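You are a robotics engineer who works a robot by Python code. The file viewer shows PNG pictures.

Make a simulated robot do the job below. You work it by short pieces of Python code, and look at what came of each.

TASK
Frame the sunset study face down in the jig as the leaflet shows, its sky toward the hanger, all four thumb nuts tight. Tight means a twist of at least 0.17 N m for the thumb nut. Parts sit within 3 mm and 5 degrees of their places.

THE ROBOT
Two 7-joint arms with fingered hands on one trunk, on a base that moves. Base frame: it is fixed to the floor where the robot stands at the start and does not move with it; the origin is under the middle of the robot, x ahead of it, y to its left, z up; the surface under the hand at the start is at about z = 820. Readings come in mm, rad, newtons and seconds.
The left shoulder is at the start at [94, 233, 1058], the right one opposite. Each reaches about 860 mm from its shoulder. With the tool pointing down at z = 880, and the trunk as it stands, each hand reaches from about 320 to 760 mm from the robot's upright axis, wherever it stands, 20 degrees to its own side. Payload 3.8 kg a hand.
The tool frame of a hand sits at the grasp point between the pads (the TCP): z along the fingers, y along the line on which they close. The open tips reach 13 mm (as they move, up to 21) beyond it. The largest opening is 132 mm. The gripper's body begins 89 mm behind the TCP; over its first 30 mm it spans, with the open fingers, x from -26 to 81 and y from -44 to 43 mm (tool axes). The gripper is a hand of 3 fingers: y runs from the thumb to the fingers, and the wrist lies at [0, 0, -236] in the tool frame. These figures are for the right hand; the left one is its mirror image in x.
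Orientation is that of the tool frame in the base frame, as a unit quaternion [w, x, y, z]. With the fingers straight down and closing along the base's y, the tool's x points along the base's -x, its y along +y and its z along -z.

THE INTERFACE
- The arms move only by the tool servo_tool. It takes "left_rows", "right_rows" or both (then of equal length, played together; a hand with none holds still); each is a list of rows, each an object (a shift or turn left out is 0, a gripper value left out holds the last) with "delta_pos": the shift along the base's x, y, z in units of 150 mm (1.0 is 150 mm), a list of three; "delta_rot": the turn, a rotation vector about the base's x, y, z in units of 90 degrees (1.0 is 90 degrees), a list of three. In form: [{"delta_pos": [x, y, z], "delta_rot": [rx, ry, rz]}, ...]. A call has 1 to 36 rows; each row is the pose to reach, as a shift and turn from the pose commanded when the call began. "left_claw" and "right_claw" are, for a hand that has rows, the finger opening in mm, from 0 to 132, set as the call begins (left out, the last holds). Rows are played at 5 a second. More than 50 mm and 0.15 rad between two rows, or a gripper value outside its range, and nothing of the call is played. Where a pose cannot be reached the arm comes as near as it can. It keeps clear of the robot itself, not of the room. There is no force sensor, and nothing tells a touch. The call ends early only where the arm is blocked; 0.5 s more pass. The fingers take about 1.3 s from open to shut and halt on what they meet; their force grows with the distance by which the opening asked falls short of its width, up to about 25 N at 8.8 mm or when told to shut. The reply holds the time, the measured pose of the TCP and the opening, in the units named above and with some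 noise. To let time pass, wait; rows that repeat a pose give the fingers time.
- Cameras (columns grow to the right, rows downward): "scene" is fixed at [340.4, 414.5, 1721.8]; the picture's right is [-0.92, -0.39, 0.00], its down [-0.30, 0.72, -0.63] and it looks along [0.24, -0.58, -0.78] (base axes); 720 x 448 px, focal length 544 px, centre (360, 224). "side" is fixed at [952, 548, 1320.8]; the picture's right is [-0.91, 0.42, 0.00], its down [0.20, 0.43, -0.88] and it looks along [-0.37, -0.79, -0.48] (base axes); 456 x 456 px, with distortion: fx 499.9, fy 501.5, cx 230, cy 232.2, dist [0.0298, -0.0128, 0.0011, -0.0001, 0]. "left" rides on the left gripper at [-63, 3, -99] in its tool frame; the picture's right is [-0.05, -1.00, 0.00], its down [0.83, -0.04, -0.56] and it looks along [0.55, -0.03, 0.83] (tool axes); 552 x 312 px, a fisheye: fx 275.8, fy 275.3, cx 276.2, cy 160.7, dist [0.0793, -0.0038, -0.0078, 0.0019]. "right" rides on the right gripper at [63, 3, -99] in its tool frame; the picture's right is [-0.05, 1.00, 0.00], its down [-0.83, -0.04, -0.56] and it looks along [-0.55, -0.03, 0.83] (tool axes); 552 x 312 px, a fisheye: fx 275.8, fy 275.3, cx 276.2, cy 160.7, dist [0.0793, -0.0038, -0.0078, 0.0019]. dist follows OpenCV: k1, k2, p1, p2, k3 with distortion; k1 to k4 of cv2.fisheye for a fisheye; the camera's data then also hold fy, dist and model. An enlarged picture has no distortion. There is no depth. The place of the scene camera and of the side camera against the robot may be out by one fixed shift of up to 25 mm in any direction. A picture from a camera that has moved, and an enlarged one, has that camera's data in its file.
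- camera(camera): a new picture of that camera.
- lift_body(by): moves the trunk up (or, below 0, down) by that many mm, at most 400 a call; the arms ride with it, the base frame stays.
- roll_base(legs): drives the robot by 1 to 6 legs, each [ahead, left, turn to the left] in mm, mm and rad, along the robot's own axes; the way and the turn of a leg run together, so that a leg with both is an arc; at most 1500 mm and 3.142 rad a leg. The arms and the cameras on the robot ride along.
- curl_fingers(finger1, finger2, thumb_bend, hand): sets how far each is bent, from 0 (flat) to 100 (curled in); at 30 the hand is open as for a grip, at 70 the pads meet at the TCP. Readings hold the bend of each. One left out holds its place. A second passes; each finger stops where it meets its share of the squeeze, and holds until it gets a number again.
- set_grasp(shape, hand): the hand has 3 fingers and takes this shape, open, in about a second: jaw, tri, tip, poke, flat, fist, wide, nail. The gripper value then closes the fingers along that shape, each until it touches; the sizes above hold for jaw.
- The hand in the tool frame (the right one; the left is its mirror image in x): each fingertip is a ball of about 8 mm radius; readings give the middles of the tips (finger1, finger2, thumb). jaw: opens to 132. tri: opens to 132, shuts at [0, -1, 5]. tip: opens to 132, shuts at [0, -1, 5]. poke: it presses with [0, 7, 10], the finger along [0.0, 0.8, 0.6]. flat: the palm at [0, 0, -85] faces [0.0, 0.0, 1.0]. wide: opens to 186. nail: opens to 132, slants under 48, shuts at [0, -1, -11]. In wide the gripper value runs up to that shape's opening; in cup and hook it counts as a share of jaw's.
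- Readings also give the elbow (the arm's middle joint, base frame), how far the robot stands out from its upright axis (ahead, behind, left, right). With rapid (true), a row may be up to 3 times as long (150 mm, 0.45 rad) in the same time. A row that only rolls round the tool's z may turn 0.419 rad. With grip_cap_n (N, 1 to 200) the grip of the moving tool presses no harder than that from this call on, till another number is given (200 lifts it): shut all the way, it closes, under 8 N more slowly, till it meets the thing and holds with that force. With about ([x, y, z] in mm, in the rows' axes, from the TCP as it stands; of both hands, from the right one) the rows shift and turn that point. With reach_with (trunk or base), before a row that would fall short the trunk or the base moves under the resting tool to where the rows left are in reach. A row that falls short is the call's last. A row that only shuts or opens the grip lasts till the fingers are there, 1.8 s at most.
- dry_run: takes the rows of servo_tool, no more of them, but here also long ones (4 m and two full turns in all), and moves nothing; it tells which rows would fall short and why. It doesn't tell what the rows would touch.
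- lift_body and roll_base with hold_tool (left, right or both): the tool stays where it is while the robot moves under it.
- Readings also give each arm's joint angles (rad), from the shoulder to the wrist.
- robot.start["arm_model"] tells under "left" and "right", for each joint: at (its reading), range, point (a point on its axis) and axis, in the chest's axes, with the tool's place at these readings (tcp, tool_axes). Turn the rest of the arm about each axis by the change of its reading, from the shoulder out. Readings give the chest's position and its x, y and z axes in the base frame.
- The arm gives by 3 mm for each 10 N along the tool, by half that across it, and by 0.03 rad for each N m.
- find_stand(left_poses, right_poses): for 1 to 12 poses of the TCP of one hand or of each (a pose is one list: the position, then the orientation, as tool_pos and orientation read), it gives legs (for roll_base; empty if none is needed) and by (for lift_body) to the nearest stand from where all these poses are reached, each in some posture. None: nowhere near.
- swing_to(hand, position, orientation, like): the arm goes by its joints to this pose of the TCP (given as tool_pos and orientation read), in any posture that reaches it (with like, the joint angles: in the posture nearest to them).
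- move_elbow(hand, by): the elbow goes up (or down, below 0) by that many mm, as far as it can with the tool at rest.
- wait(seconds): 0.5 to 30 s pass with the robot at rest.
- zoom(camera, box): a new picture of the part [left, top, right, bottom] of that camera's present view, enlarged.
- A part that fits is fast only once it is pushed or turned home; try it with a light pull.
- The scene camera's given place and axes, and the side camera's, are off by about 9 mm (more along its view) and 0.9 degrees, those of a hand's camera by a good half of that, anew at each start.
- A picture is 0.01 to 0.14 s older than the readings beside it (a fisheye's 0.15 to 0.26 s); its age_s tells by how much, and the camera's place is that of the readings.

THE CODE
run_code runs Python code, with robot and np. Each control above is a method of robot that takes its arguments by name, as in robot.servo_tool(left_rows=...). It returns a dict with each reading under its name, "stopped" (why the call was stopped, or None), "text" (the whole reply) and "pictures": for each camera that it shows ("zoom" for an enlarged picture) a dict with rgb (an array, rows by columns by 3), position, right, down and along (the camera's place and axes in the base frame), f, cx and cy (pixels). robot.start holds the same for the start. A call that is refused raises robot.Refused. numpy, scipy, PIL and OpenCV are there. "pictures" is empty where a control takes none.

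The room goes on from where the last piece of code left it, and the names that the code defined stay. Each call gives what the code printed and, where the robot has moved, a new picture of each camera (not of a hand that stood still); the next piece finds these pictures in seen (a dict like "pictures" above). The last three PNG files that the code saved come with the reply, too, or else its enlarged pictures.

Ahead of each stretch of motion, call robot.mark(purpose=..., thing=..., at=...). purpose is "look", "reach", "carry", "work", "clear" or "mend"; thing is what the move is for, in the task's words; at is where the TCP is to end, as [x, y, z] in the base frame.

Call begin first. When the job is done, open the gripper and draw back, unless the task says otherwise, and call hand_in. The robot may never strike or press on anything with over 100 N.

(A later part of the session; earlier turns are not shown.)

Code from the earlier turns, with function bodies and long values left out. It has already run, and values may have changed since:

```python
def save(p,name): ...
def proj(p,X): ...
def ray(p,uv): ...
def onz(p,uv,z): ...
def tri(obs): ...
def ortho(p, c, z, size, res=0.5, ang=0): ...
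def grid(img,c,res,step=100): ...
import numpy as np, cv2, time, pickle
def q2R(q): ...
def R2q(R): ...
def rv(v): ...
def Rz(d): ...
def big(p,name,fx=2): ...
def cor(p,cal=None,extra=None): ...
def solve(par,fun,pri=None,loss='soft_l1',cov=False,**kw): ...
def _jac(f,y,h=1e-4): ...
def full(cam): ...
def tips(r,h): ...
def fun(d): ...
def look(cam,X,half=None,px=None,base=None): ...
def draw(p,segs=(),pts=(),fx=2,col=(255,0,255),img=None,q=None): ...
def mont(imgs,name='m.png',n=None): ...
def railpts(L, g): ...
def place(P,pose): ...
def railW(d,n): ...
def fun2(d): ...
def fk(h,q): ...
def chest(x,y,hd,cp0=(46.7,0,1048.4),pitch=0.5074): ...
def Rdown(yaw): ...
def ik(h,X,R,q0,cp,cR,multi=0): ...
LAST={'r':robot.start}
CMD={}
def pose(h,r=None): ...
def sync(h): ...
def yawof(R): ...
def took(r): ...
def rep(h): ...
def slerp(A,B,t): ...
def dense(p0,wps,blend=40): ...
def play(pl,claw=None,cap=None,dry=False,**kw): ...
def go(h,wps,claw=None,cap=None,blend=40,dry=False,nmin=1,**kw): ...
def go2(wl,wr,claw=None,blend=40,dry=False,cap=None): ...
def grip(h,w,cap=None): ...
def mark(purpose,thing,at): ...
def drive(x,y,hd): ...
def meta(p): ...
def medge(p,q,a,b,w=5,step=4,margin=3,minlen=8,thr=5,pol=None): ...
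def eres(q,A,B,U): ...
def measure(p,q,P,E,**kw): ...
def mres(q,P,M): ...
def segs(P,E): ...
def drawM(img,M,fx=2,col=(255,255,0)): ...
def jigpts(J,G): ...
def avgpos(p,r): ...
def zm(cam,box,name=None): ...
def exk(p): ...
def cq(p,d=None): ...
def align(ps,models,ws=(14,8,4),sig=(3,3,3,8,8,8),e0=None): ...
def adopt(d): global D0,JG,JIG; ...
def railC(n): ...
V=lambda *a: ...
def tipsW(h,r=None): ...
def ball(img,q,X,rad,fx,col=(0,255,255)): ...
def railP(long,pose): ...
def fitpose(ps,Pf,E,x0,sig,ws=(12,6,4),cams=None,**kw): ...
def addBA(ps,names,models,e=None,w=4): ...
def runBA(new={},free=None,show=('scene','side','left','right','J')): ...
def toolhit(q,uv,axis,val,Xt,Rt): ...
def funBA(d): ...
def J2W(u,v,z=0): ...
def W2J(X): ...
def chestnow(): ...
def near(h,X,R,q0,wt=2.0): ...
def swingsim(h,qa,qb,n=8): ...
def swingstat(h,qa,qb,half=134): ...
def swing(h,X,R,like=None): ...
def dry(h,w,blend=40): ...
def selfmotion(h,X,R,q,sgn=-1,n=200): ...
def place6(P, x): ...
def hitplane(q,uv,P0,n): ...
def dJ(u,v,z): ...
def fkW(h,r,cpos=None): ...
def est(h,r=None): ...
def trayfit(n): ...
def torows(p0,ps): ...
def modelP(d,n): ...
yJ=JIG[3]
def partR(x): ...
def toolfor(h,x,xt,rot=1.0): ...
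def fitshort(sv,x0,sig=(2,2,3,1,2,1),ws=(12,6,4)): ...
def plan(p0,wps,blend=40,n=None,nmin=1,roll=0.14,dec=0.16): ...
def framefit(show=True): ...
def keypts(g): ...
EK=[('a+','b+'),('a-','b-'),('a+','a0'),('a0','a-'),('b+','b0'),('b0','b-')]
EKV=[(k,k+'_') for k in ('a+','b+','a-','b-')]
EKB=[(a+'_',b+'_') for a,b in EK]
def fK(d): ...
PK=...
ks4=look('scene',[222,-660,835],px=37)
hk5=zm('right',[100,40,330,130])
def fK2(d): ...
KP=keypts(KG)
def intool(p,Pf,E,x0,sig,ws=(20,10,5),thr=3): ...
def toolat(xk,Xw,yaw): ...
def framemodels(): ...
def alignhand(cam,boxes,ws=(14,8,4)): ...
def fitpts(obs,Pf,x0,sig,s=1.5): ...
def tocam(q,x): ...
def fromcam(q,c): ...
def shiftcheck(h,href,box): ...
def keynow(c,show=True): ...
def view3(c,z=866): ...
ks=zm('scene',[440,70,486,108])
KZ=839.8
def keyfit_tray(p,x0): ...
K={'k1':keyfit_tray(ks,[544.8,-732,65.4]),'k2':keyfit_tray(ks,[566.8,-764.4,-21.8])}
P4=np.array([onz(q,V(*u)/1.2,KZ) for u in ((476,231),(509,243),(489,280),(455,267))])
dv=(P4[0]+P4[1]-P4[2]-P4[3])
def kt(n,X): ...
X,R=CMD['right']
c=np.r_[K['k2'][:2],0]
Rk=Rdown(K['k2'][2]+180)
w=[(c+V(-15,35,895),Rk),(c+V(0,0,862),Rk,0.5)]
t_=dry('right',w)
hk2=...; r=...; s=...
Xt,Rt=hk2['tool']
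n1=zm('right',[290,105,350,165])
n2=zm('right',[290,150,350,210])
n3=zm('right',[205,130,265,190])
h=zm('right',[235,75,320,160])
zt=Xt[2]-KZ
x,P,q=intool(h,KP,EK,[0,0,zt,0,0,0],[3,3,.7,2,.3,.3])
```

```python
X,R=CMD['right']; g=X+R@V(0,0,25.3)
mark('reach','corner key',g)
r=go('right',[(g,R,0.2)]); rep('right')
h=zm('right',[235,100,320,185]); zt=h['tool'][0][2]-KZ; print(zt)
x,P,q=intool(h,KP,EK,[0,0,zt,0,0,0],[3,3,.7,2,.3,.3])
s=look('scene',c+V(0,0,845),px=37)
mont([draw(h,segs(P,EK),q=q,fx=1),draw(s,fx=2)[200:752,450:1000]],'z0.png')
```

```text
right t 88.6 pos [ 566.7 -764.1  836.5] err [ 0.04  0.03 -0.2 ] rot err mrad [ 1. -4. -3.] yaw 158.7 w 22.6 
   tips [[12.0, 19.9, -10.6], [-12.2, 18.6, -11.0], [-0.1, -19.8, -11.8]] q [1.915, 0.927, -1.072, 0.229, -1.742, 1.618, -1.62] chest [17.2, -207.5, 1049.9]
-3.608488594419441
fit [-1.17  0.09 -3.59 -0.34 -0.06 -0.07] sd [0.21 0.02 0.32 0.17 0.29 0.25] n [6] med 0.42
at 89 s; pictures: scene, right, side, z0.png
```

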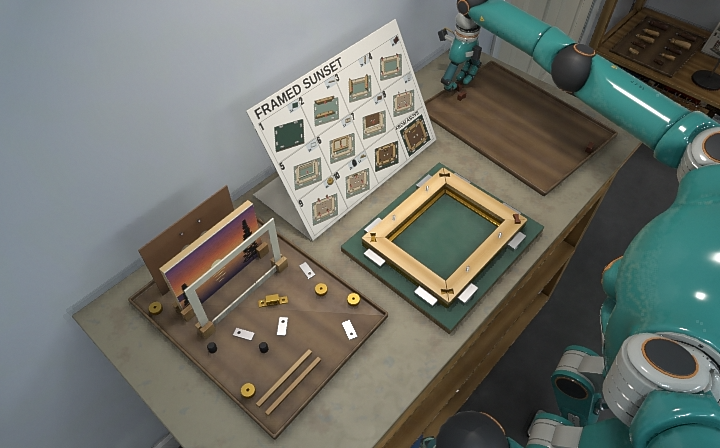

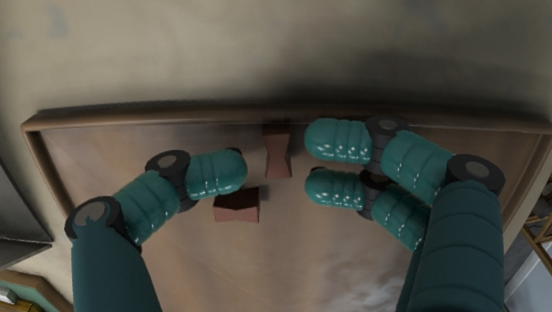

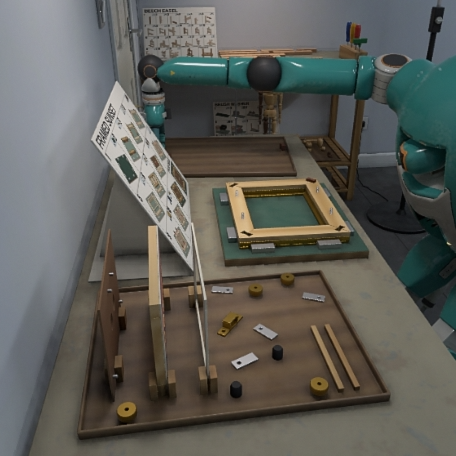

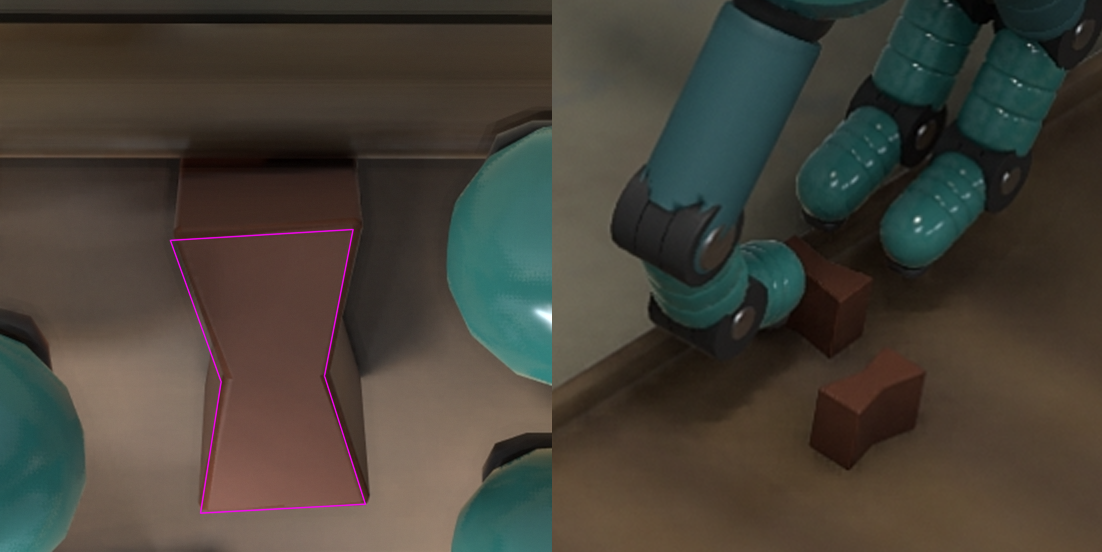

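```python
X,R=CMD['right']
r=go('right',[(X+R@V(-1.1,0,1.4),R,0.1)]); r=grip('right',0,cap=6); rep('right')
h0=zm('right',[235,100,320,185])
X,R=CMD['right']; mark('carry','corner key',J2W(*PK['FR'][:2],878))
r=go('right',[(X+V(-2,1,20),R,0.2)]); rep('right')
h=zm('right',[235,100,320,185]); s=look('scene',c+V(0,0,860),px=37)
mont([draw(h0,fx=1),draw(h,fx=1),draw(s,fx=2)[200:752,450:1000]],'z0.png')
```

```text
right t 90.9 pos [ 565.4 -764.8  833.9] err [-0.24 -1.07 -1.4 ] rot err mrad [ 3. -5. -3.] yaw 158.7 w 4.1 
   tips [[12.9, 7.8, -11.1], [-11.6, 9.3, -10.8], [-0.4, -13.5, -11.9]] q [1.895, 0.951, -1.079, 0.281, -1.724, 1.618, -1.593] chest [17.7, -205.5, 1050.7]
right t 92.1 pos [ 565.3 -762.2  853.9] err [ 1.66  0.53 -1.4 ] rot err mrad [ 3. -5. -3.] yaw 158.7 w 3.5 
   tips [[12.9, 7.8, -11.1], [-11.6, 9.3, -10.8], [-0.4, -13.5, -11.9]] q [1.911, 0.991, -1.079, 0.358, -1.723, 1.656, -1.55] chest [17.9, -205.7, 1050.6]
at 92 s; pictures: scene, right, side, z0.png
```

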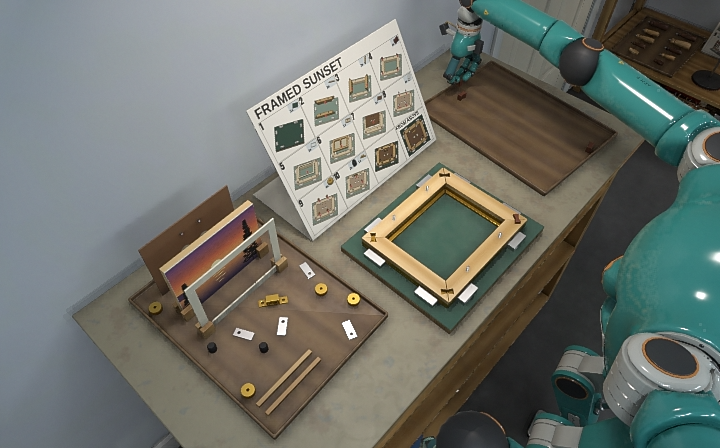

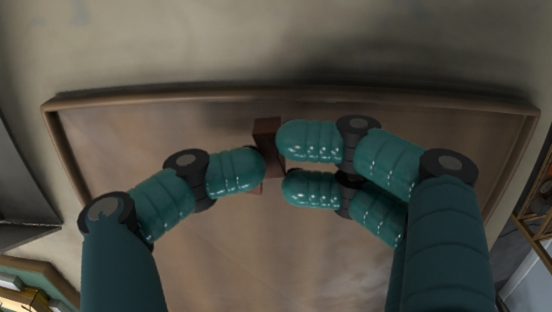

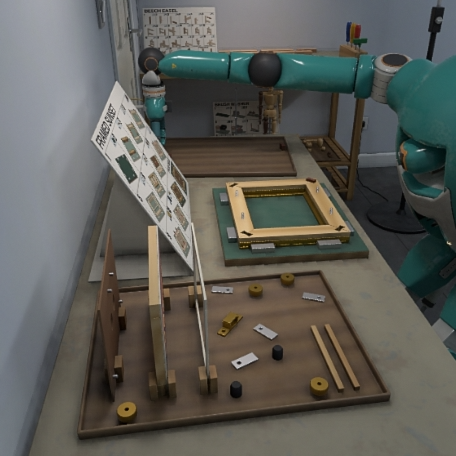

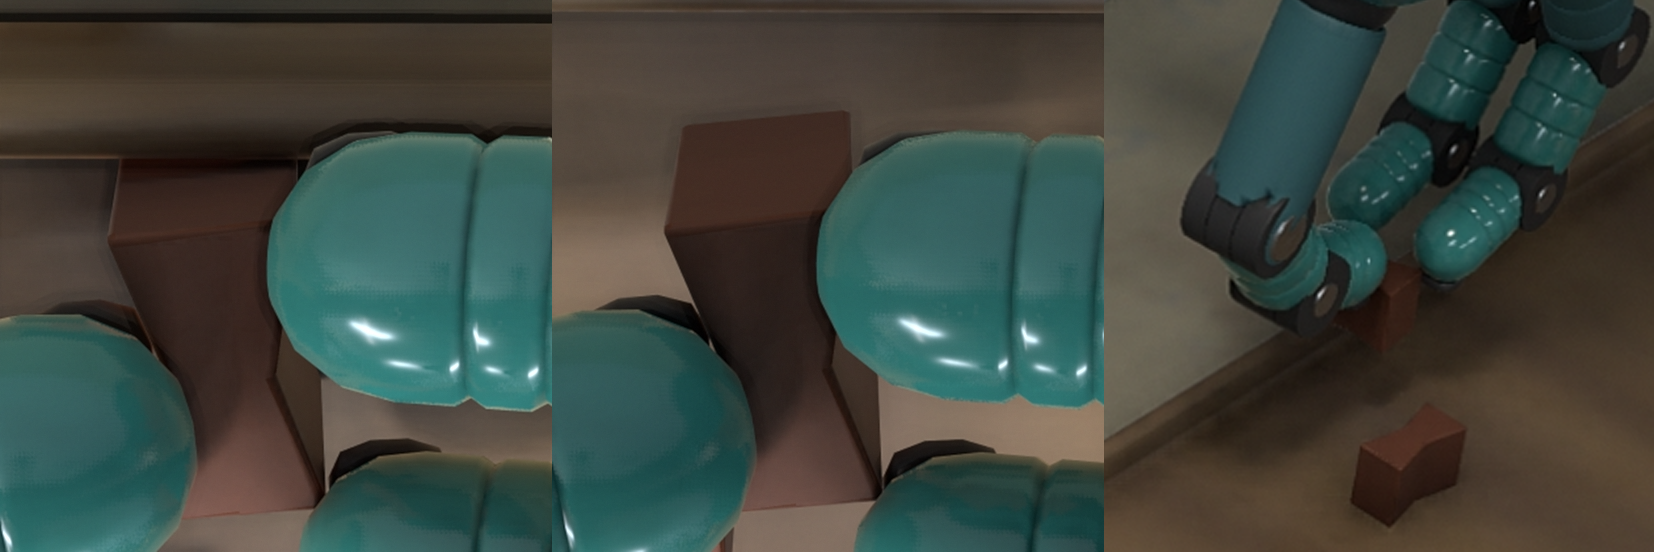

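```python
def intoolP(Pf,Xt,Rt):
    def P(x):
        R=Rt@Rz(x[3])@np.diag([1.,-1,-1])@rv([np.radians(x[4]),np.radians(x[5]),0]); return dict(zip(Pf,np.array(list(Pf.values()))@R.T+Xt+Rt@x[:3]))
    return P
def toolpartR(x): return Rz(x[3])@np.diag([1.,-1,-1])@rv([np.radians(x[4]),np.radians(x[5]),0])
def toolat(xk,Xw,yaw):
    R=Rz(yaw)@toolpartR(xk).T; return np.array(Xw)-R@xk[:3],R
Xt,Rt=h['tool']; qh=cor(h)
xk=fitpts([(qh,1,(0,0),{'a+':(113,232),'a+_':(131,126),'b+_':(297,112),'b0':(272,368),'b-':(327,497)})],intoolP(KP,Xt,Rt),V(0,-3,-5,-3,0,0),[3,3,.7,5,5,3],s=2)
X,R=CMD['right']
T,Rt_=toolat(xk,J2W(*PK['FL'][:2],882.5),yJ-45)
w=[(X+V(-8,4,45),R,0.6),(J2W(90,-270,915),Rdown(140)),(T+V(0,0,32),Rt_),(T,Rt_,0.4)]
t_=dry('right',w); print(t_,yawof(Rt_))
if 'short' not in t_:
    mark('carry','corner key',T); r=go('right',w); rep('right')
    c=J2W(*PK['FL'][:2],870)
    h=zm('right',[225,95,320,190]); s=look('scene',c,px=37); dd=look('side',c,px=38)
    mont([draw(h,fx=1.2),draw(s,fx=2.6)[250:912,700:1200],draw(dd,fx=2.6)[250:912,350:850]],'z0.png')
```

```text
fit [ 0.52 -3.06 -4.86 -2.21 -0.9   0.08] sd [0.27 0.1  0.45 0.52 0.64 0.61] res [-1.  0.  0.  0. -0. -0.  5. -1. -1.  0.]
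every row is in reach 113.1347457659798
right t 96.7 pos [ 574.  -192.6  876.1] err [ 1.9  -0.53 -1.49] rot err mrad [2. 0. 4.] yaw 113.4 w 3.4 
   tips [[11.9, 9.6, -10.4], [-11.8, 10.1, -10.7], [0.3, -11.8, -11.6]] q [2.173, 0.262, -1.22, 0.78, -1.593, 1.66, 0.438] chest [18.8, -207.5, 1049.6]
at 97 s; pictures: scene, right, side, z0.png
```

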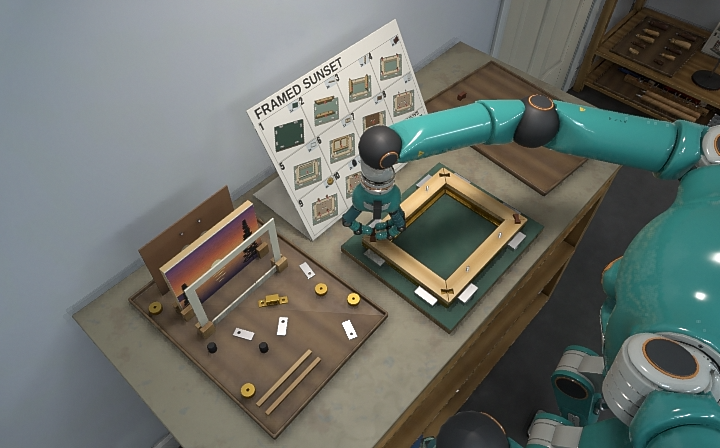

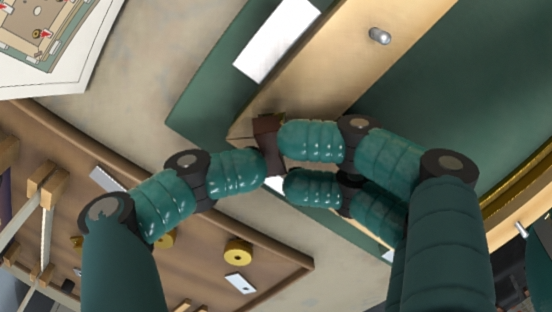

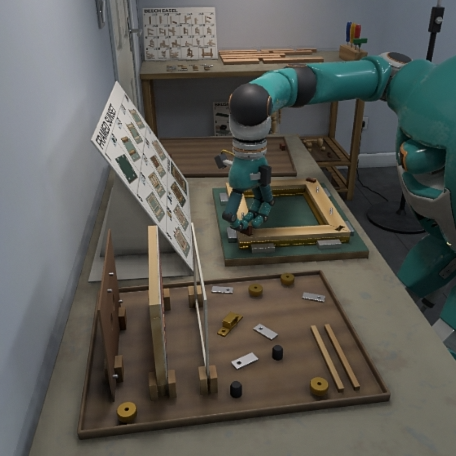

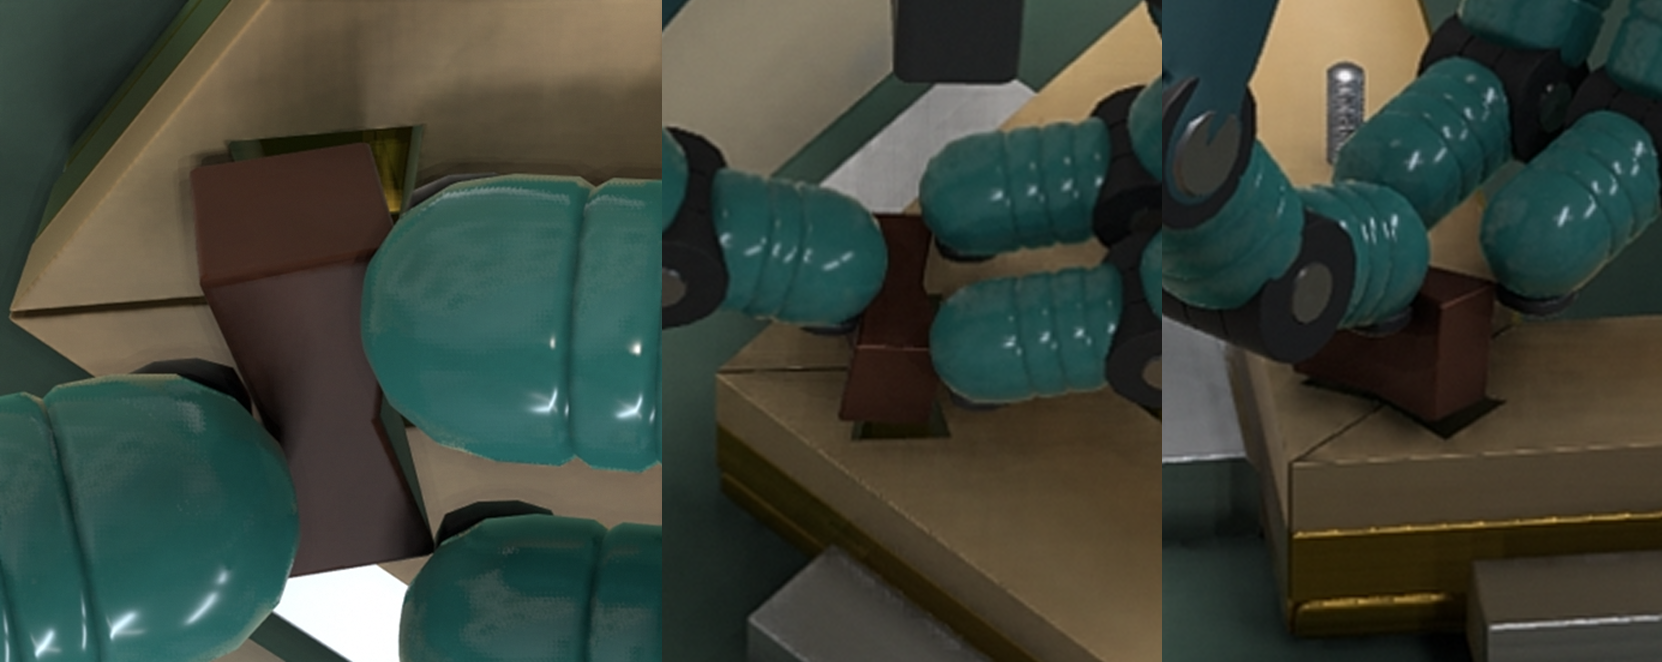

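```python
BOXES=[[100,0,330,170],[250,0,450,130],[170,50,340,215],[300,180,552,300]]
e=alignhand('right',BOXES); qh=cor(h,None,e)
obs=[(qh,1.2,(0,0),{'a+':(202,285),'a+_':(191,168),'b+_':(369,141),'b0':(376,420),'b-':(433,553)}),
(cq(s),2.6,(38,250),{'a-':(854,345),'a-_':(838,420),'b-_':(931,422),'b+':(929,213)}),
(cq(dd),2.6,(350-1162,250),{'a-':(1440,305),'b-':(1492,283),'a-_':(1436,421),'b-_':(1487,394),'a+_':(1294,368)})]
x=fitpts(obs,lambda x:place6(KP,x),V(*PK['FL'][:2],881,-45,0,0),[3,3,3,5,10,10],s=2)
KC=tocam(qh,x); href=h; HB=[225,95,320,190]
def keynow(c,show=True,tb=(170,120,310,330)):
    e=alignhand('right',BOXES,ws=(12,6,3))
    h=zm('right',HB); q=cor(h,None,e); x=fromcam(q,KC); P=place6(KP,x); b=W2J((P['a0_']+P['b0_'])/2)
    print('key',x,'bottom-pocket',b-PK[c],'slip px',shiftcheck(h,href,tb),LAST['r']['right_fingertips'])
    s=look('scene',J2W(*PK[c][:2],870),px=37); dd=look('side',J2W(*PK[c][:2],870),px=38)
    mont([draw(h,segs(P,EK+EKV+EKB[:1]),fx=1.1,q=q),draw(s,fx=2.6)[280:887,720:1180],draw(dd,fx=2.6)[300:907,350:850]],'z0.png')
    return x
P=place6(KP,x); print('bottom centre',W2J((P['a0_']+P['b0_'])/2)-PK['FL'])
if abs(x[4])<10 and abs(x[5])<10:
    b=toolfor('right',x,[*PK['FL'][:2],879.6,-45,0,0])
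    r=go('right',[b+(0.1,)],nmin=3)
    x=keynow('FL')
```

```text
hand cam offset [-1.01  0.17 -0.39  2.48 -0.89 -2.23] 68 0.26
fit [ 93.92 118.37 880.57 -43.69   6.33  -0.54] sd [0.08 0.08 0.09 0.34 0.46 0.45] res [-4. -1.  2.  4.  0.  4.  1. -3. -1. -1.  1.  2.  1. -1. -3. -2.  2.  0.  3.  3.  5. -1. -4. -1. -1. -0. -1.  0.]
bottom centre [2.13 1.46 2.67]
hand cam offset [-1.4   0.78  0.6   1.15 -1.07 -1.4 ] 64 0.27
key [ 92.32 118.33 879.74 -45.1    0.05  -0.27] bottom-pocket [-0.66  0.26  1.74] slip px (-4, -2, 0.86) [[11.1, 8.1, -10.6], [-11.8, 9.5, -9.9], [-0.1, -13.2, -12.4]]
at 99 s; pictures: scene, right, side, z0.png
```

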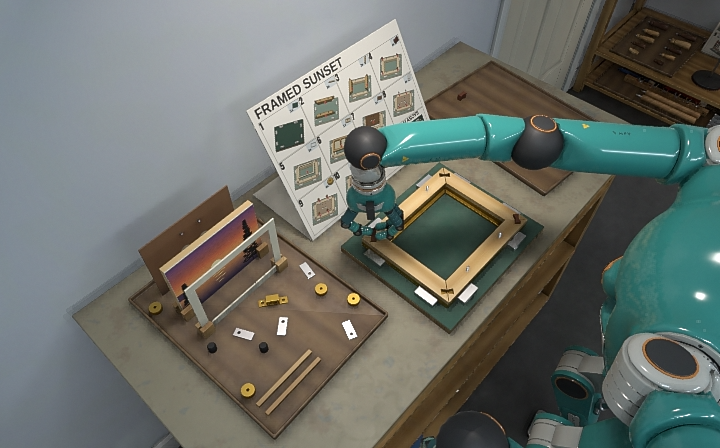

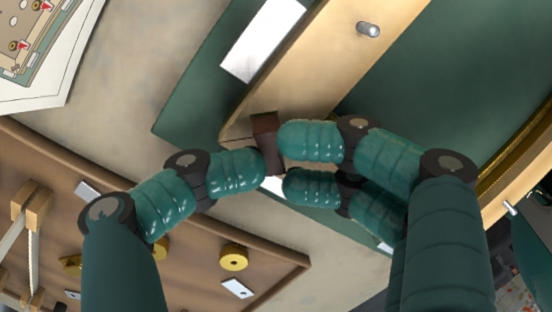

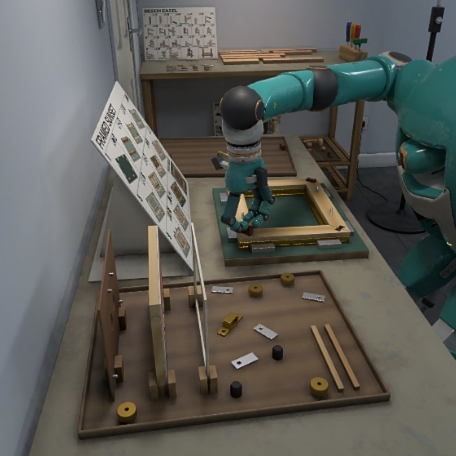

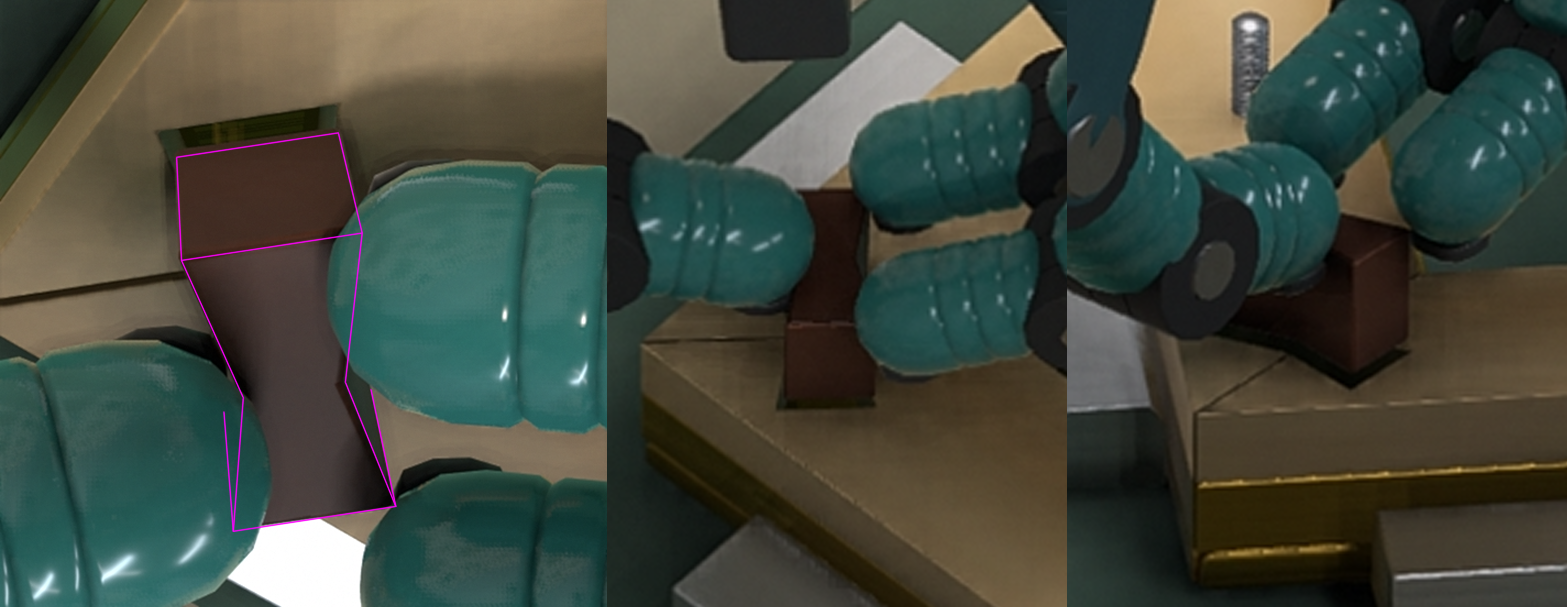

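```python
x[:2]+=0.2
a=toolfor('right',x,[*PK['FL'][:2],879.0,-45,0,0]); b=toolfor('right',x,[*PK['FL'][:2],876,-45,0,0])
mark('work','corner key',b[0])
r=go('right',[a+(0.03,),b+(0.04,)],blend=0.3,nmin=4)
x=keynow('FL')
```

```text
hand cam offset [-0.34  0.76  0.19  3.01 -1.16 -2.36] 78 0.36
key [ 92.74 116.48 878.31 -45.07   0.1    0.16] bottom-pocket [-0.32 -1.49  0.32] slip px (-4, 0, 0.77) [[11.1, 8.1, -10.6], [-11.8, 9.5, -9.9], [-0.1, -13.2, -12.4]]
at 100 s; pictures: scene, side, z0.png
```

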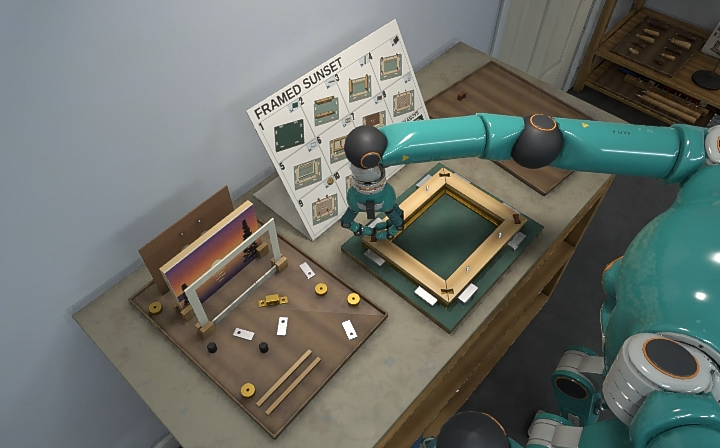

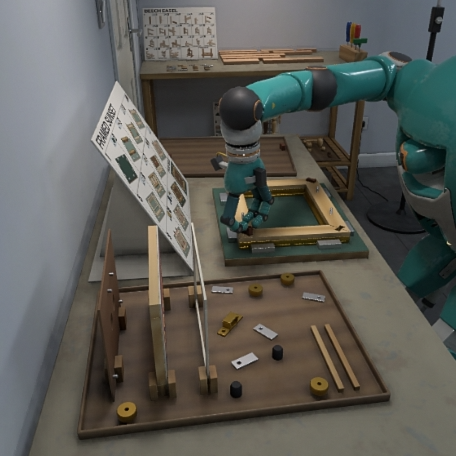

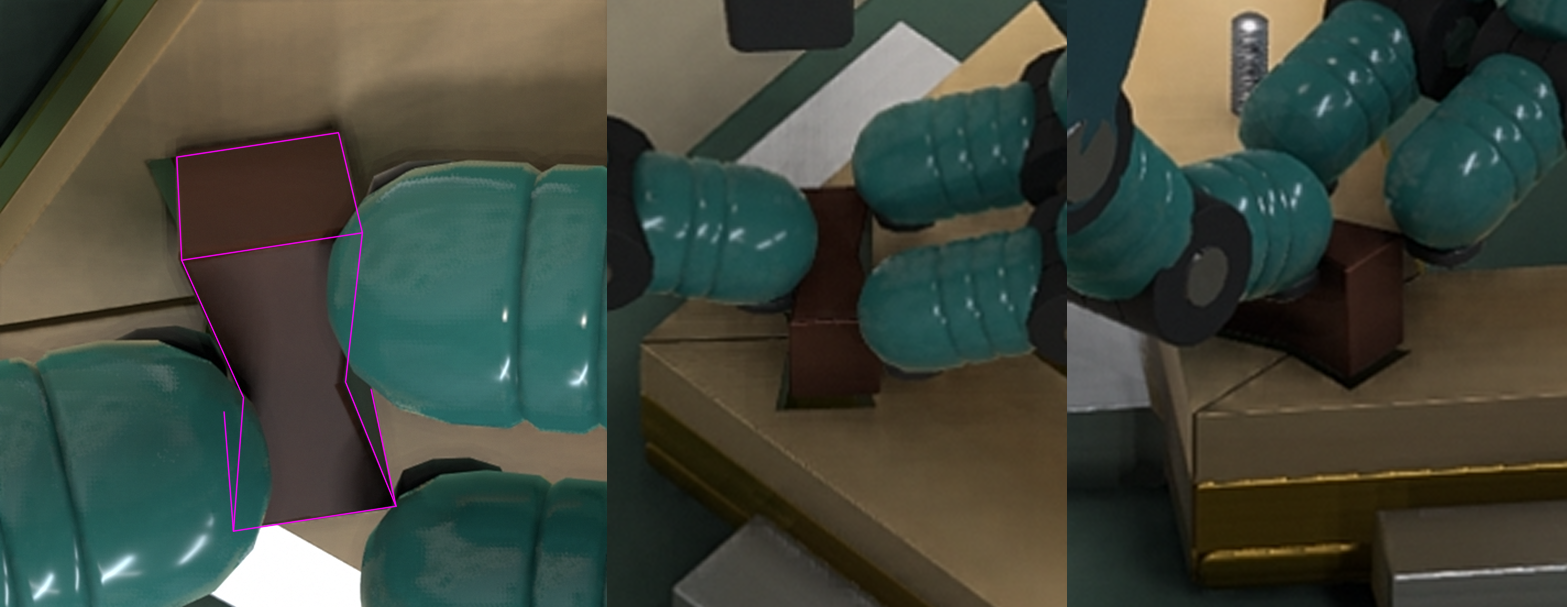

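```python
X,R=CMD['right']
ps=[(X+dJ(0.05,0.3,1.0),R),(X+dJ(0.15,0.8,1.2),R),(X+dJ(0.25,1.3,1.1),R),(X+dJ(0.3,1.6,0.6),R),(X+dJ(0.3,1.5,-0.5),R)]
r=play({'right':ps})
x=keynow('FL')
```

```text
hand cam offset [-0.91  1.61 -0.12  3.26 -2.38 -3.77] 66 0.28
key [ 93.48 118.24 876.66 -44.96   0.13   0.14] bottom-pocket [ 0.43  0.26 -1.33] slip px (0, 10, 0.54) [[11.7, 8.4, -9.7], [-11.8, 9.5, -9.9], [-0.1, -13.2, -12.4]]
at 101 s; pictures: scene, side, z0.png
```

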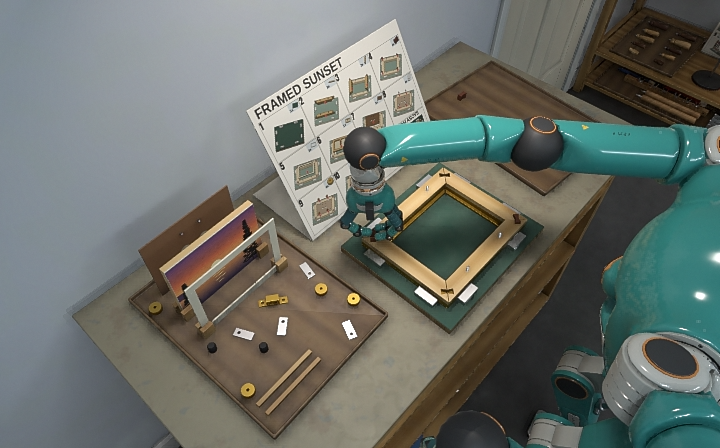

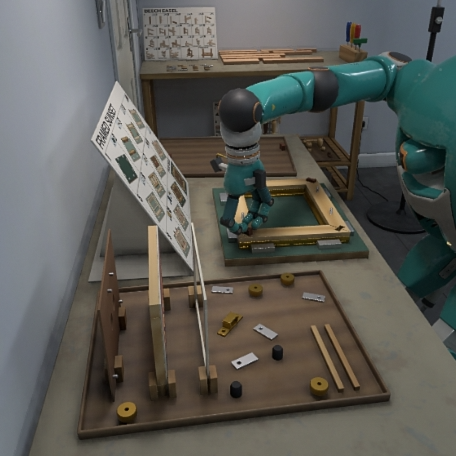

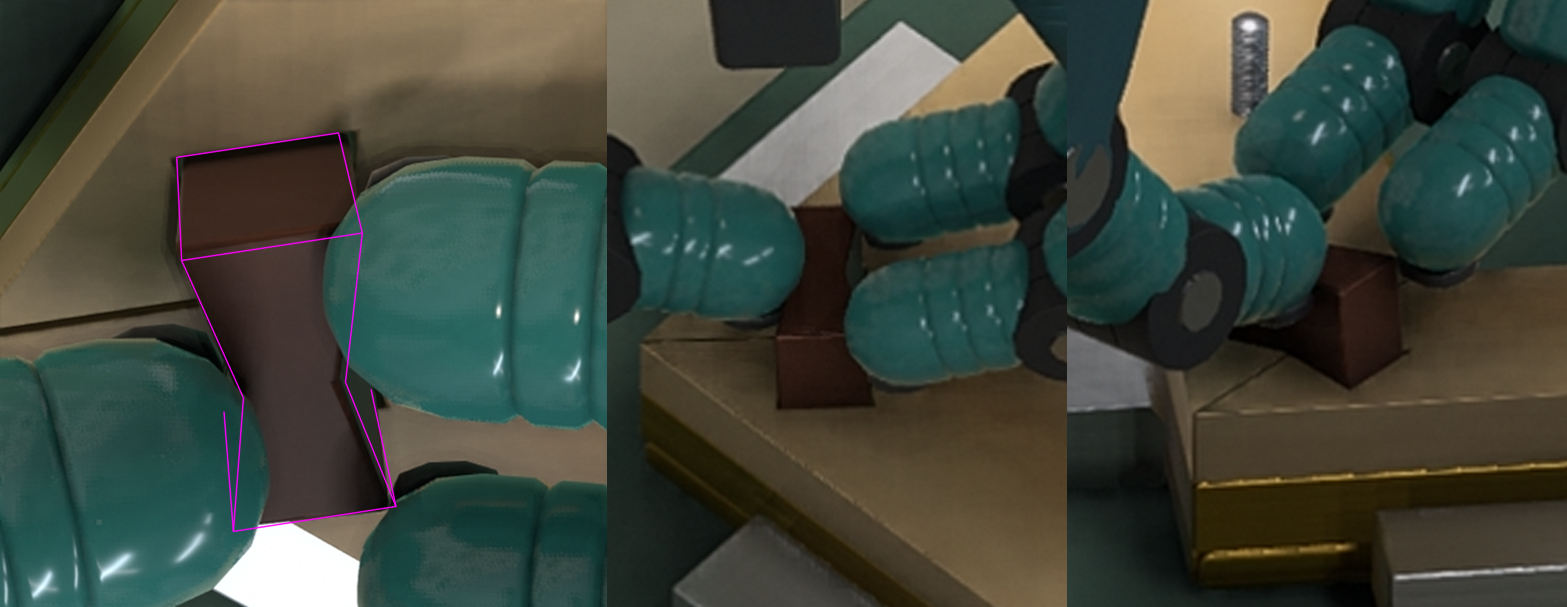

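```python
X,R=CMD['right']
r=go('right',[(X+dJ(-0.35,-0.1,-5.0),R,0.05)]); print(est('right')[0]-CMD['right'][0])
X,R=CMD['right']; mark('clear','corner key',X+V(0,0,8))
r=play({'right':[(X,R),(X,R),(X+V(0,0,2),R),(X+V(0,0,6),R),(X+V(0,0,8),R)]},{'right':22}); print(r['right_grip_width'])
h,s,dd=view3(PK['FL'])
```

```text
[ 0.63 -1.17 -1.9 ]
21.2
at 105 s; pictures: scene, right, side, z0.png
```

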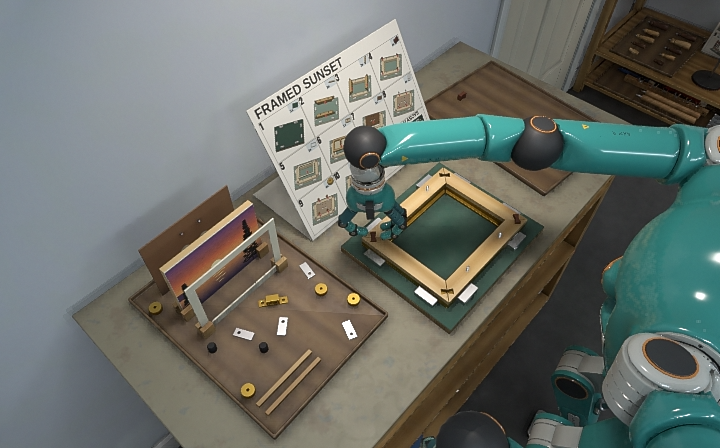

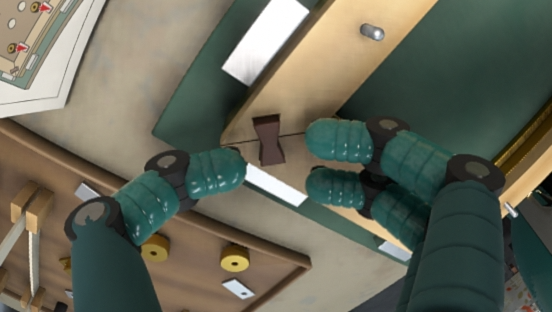

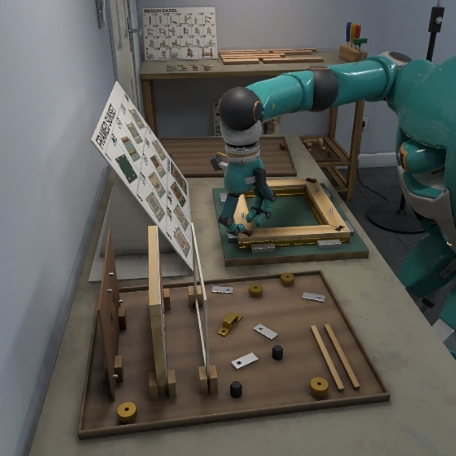

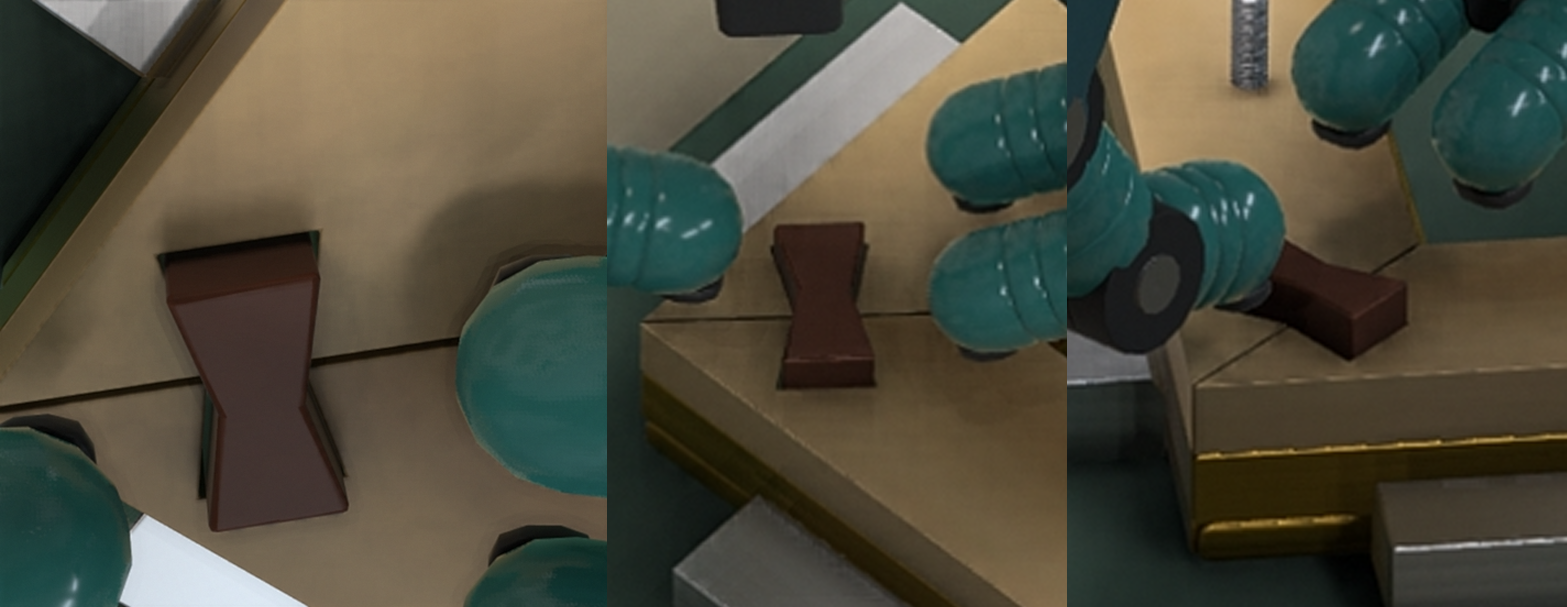

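```python
X,R=CMD['right']; c=np.r_[K['k1'][:2],0]; Rk=Rdown(K['k1'][2])
w=[(X+V(0,0,22),R,0.7),(J2W(95,-200,905),Rdown(90)),(c+V(-8,20,885),Rk),(c+V(0,0,852),Rk,0.4)]
t_=dry('right',w,25); print(t_)
def keyunder(zprior=None):
    h=zm('right',[235,85,320,175]); zt=h['tool'][0][2]-KZ; print('top at tool z',zt)
    x,P,q=intool(h,KP,EK,[0,0,zt,0,0,0],[3,3,.7,2,.3,.3]); save(draw(h,segs(P,EK),q=q,fx=1),'z0.png'); return x
if 'short' not in t_:
    mark('reach','corner key',c+V(0,0,835)); r=go('right',w,blend=25); rep('right')
    FX,PK=framefit(False)
    x=keyunder()
```

```text
every row is in reach
right t 108.8 pos [ 544.5 -732.4  850.8] err [-0.15 -0.56 -1.2 ] rot err mrad [-3.  5.  3.] yaw 64.8 w 21.3 
   tips [[11.5, 19.5, -11.3], [-11.9, 19.3, -9.8], [0.2, -21.5, -12.0]] q [1.824, 1.185, -1.129, 0.841, -1.592, 1.648, 0.372] chest [18.8, -207.5, 1050.0]
F [109.59  -0.07 862.78  89.96] 18
N [-109.59   -0.24  862.71  -90.01] 19
R [  -0.66 -134.62  862.74   -0.04] 17
L [  0.55 134.67 862.8  179.95] 18
FL [ 93.17 117.85 862.79] offset along mitre -0.33 gap 0.50
FR [  92.49 -117.95  862.76] offset along mitre 0.40 gap 1.21
NL [-92.58 117.84 862.76] offset along mitre 0.10 gap 1.43
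NR [ -93.2  -117.98  862.73] offset along mitre -0.22 gap 0.14
top at tool z 10.28663185083451
fit [ 0.67  0.24 10.54  0.43  0.02 -0.34] sd [0.19 0.03 0.35 0.19 0.3  0.26] n [6] med 0.52
at 109 s; pictures: scene, right, side, z0.png
```

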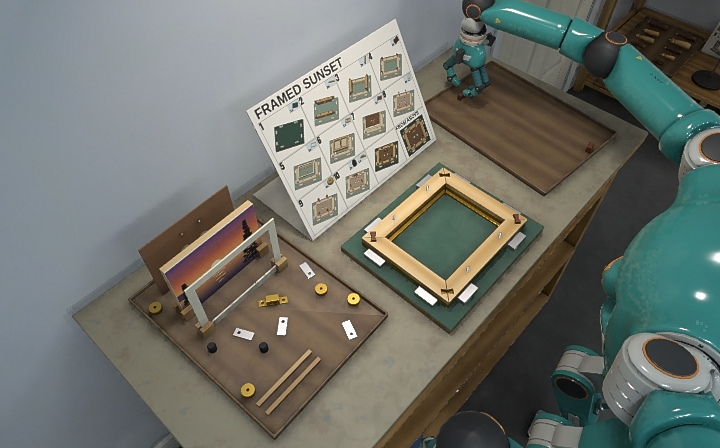

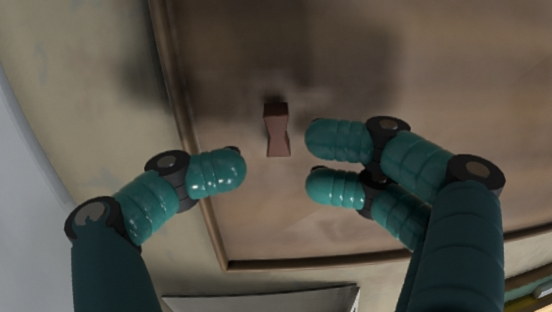

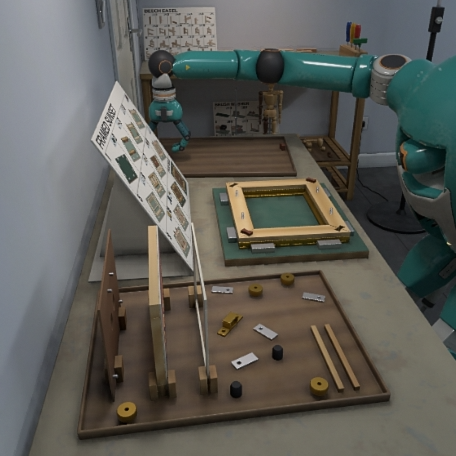

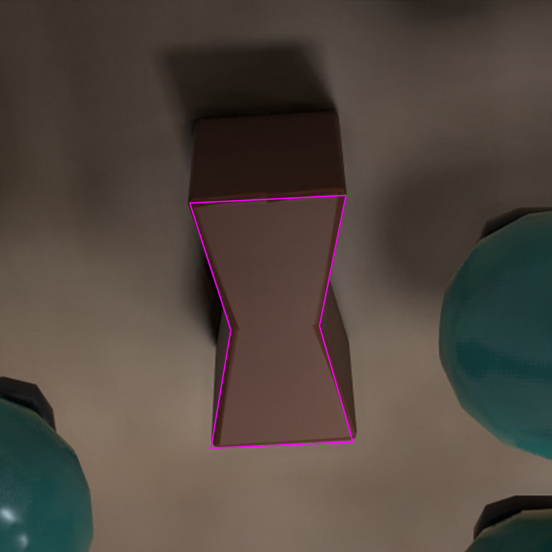

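```python
def pickkey(x,dest,yawj,via):
    X,R=CMD['right']; g=X+R@V(x[0],x[1]+1.5,x[2]+5.0+0.8)
    mark('reach','corner key',g)
    r=go('right',[(g,R,0.15)]); x1=keyunder()
    if not -6.2<x1[2]<-4.1:
        X,R=CMD['right']; go('right',[(X+R@V(x1[0]*.7,0,x1[2]+5),R,0.1)])
    r=grip('right',0,cap=6); print(r['right_grip_width'],r['right_fingertips'])
    X,R=CMD['right']; T,Rt_=toolat(V(0,-2,-5,-1.5,2,0),J2W(*PK[dest][:2],883),yJ+yawj)
    w=[(X+V(0,0,60),R,0.5)]+via+[(T+V(0,0,32),Rt_),(T,Rt_,0.4)]
    t_=dry('right',w); print(t_,yawof(Rt_))
    if 'short' not in t_ and r['right_grip_width']>2:
        mark('carry','corner key',T); r=go('right',w); rep('right')
        c=J2W(*PK[dest][:2],870)
        h=zm('right',HB); s=look('scene',c,px=37); dd=look('side',c,px=38)
        mont([draw(h,fx=1.2),draw(s,fx=2.6)[250:912,700:1200],draw(dd,fx=2.6)[250:912,350:850]],'z0.png'); return h,s,dd
h,s,dd=pickkey(x,'FR',-135,[])
```

```text
top at tool z -4.044960795964926
fit [ 4.05 -0.29 -4.11  2.76 -0.01 -0.01] sd [0.38 0.03 0.69 0.24 0.3  0.3 ] n [3] med 0.05
3.9 [[11.5, 8.4, -11.0], [-11.5, 9.6, -11.3], [-0.7, -13.0, -11.3]]
every row is in reach 23.84639175930956
right t 115.2 pos [ 494.  -411.1  875.4] err [-0.27  0.32 -2.67] rot err mrad [ 2. -2. -1.] yaw 23.8 w 3.4 
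   tips [[11.5, 8.4, -11.0], [-11.9, 8.1, -11.5], [-0.7, -13.0, -11.3]] q [1.948, 1.007, -1.157, 1.62, -1.477, 1.669, 2.072] chest [19.0, -207.5, 1049.1]
at 115 s; pictures: scene, right, side, z0.png
```

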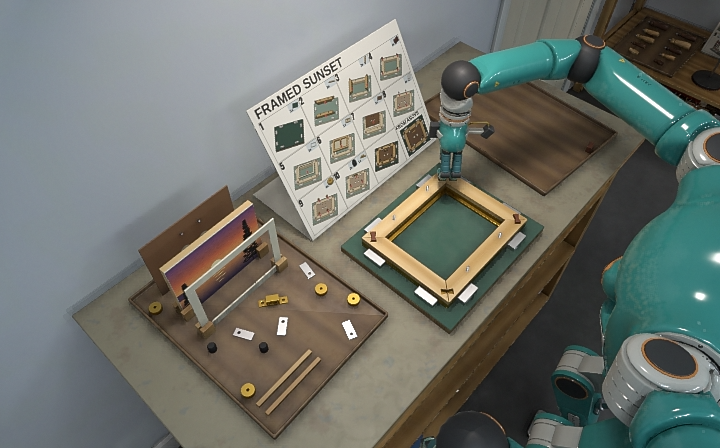

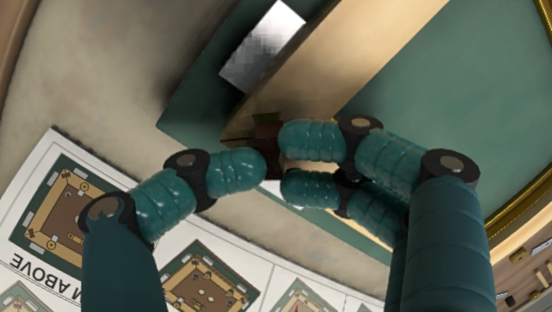

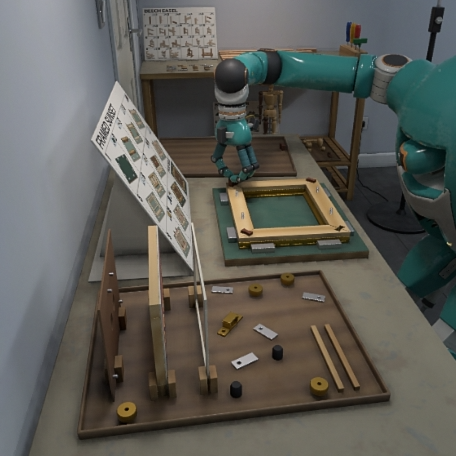

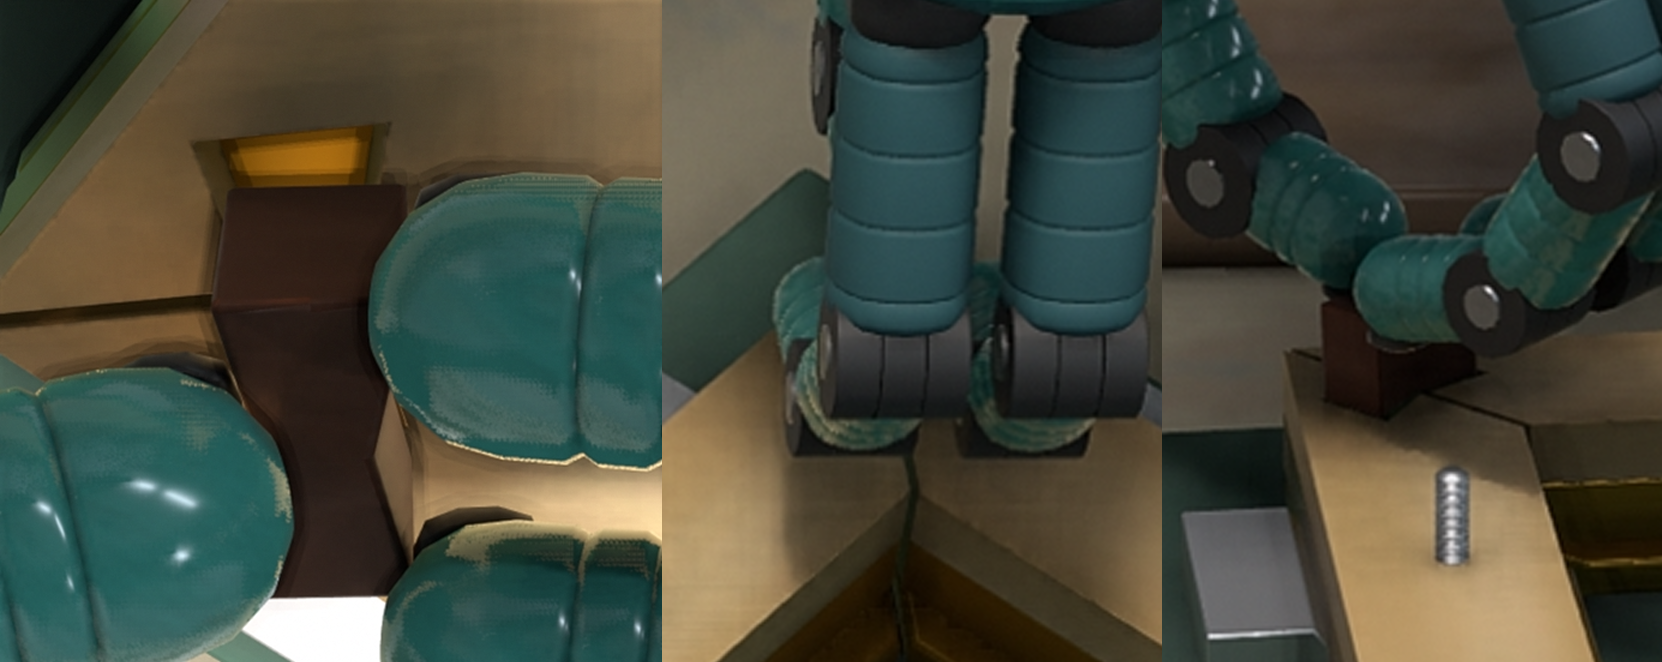

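```python
e=alignhand('right',BOXES); qh=cor(h,None,e)
obs=[(qh,1.2,(0,0),{'a+':(213,307),'a+_':(229,185),'b+_':(406,185),'b0':(374,457)}),
(cq(dd),2.6,(350-1162,250),{'a-':(1322,303),'a-_':(1326,402),'b-_':(1383,417),'b+_':(1476,372)})]
x=fitpts(obs,lambda x:place6(KP,x),V(*PK['FR'][:2],880,-135,0,0),[3,3,3,5,10,10],s=2)
P=place6(KP,x); print('bottom centre',W2J((P['a0_']+P['b0_'])/2)-PK['FR'])
S_=segs(P,EK+EKB+EKV); SF=sum([segs(*m) for m in framemodels()],[])
mont([draw(h,SF,fx=1.2,q=qh,col=(0,255,255),img=draw(h,S_,fx=1.2,q=qh)),draw(dd,S_,fx=2.6)[250:912,350:850]],'z0.png')
```

```text
hand cam offset [ 0.74  0.35  0.43 -2.63 -1.79  0.07] 82 0.32
fit [  93.85 -115.97  879.26 -138.43   -2.52   -1.16] sd [0.1  0.1  0.16 0.6  0.49 0.61] res [ 0. -0.  1.  3. -0. -1. -0. -1. -1.  2.  0. -2. -1. -0.  2. -1.]
bottom centre [0.68 2.28 1.31]
at 115 s; pictures: z0.png
```

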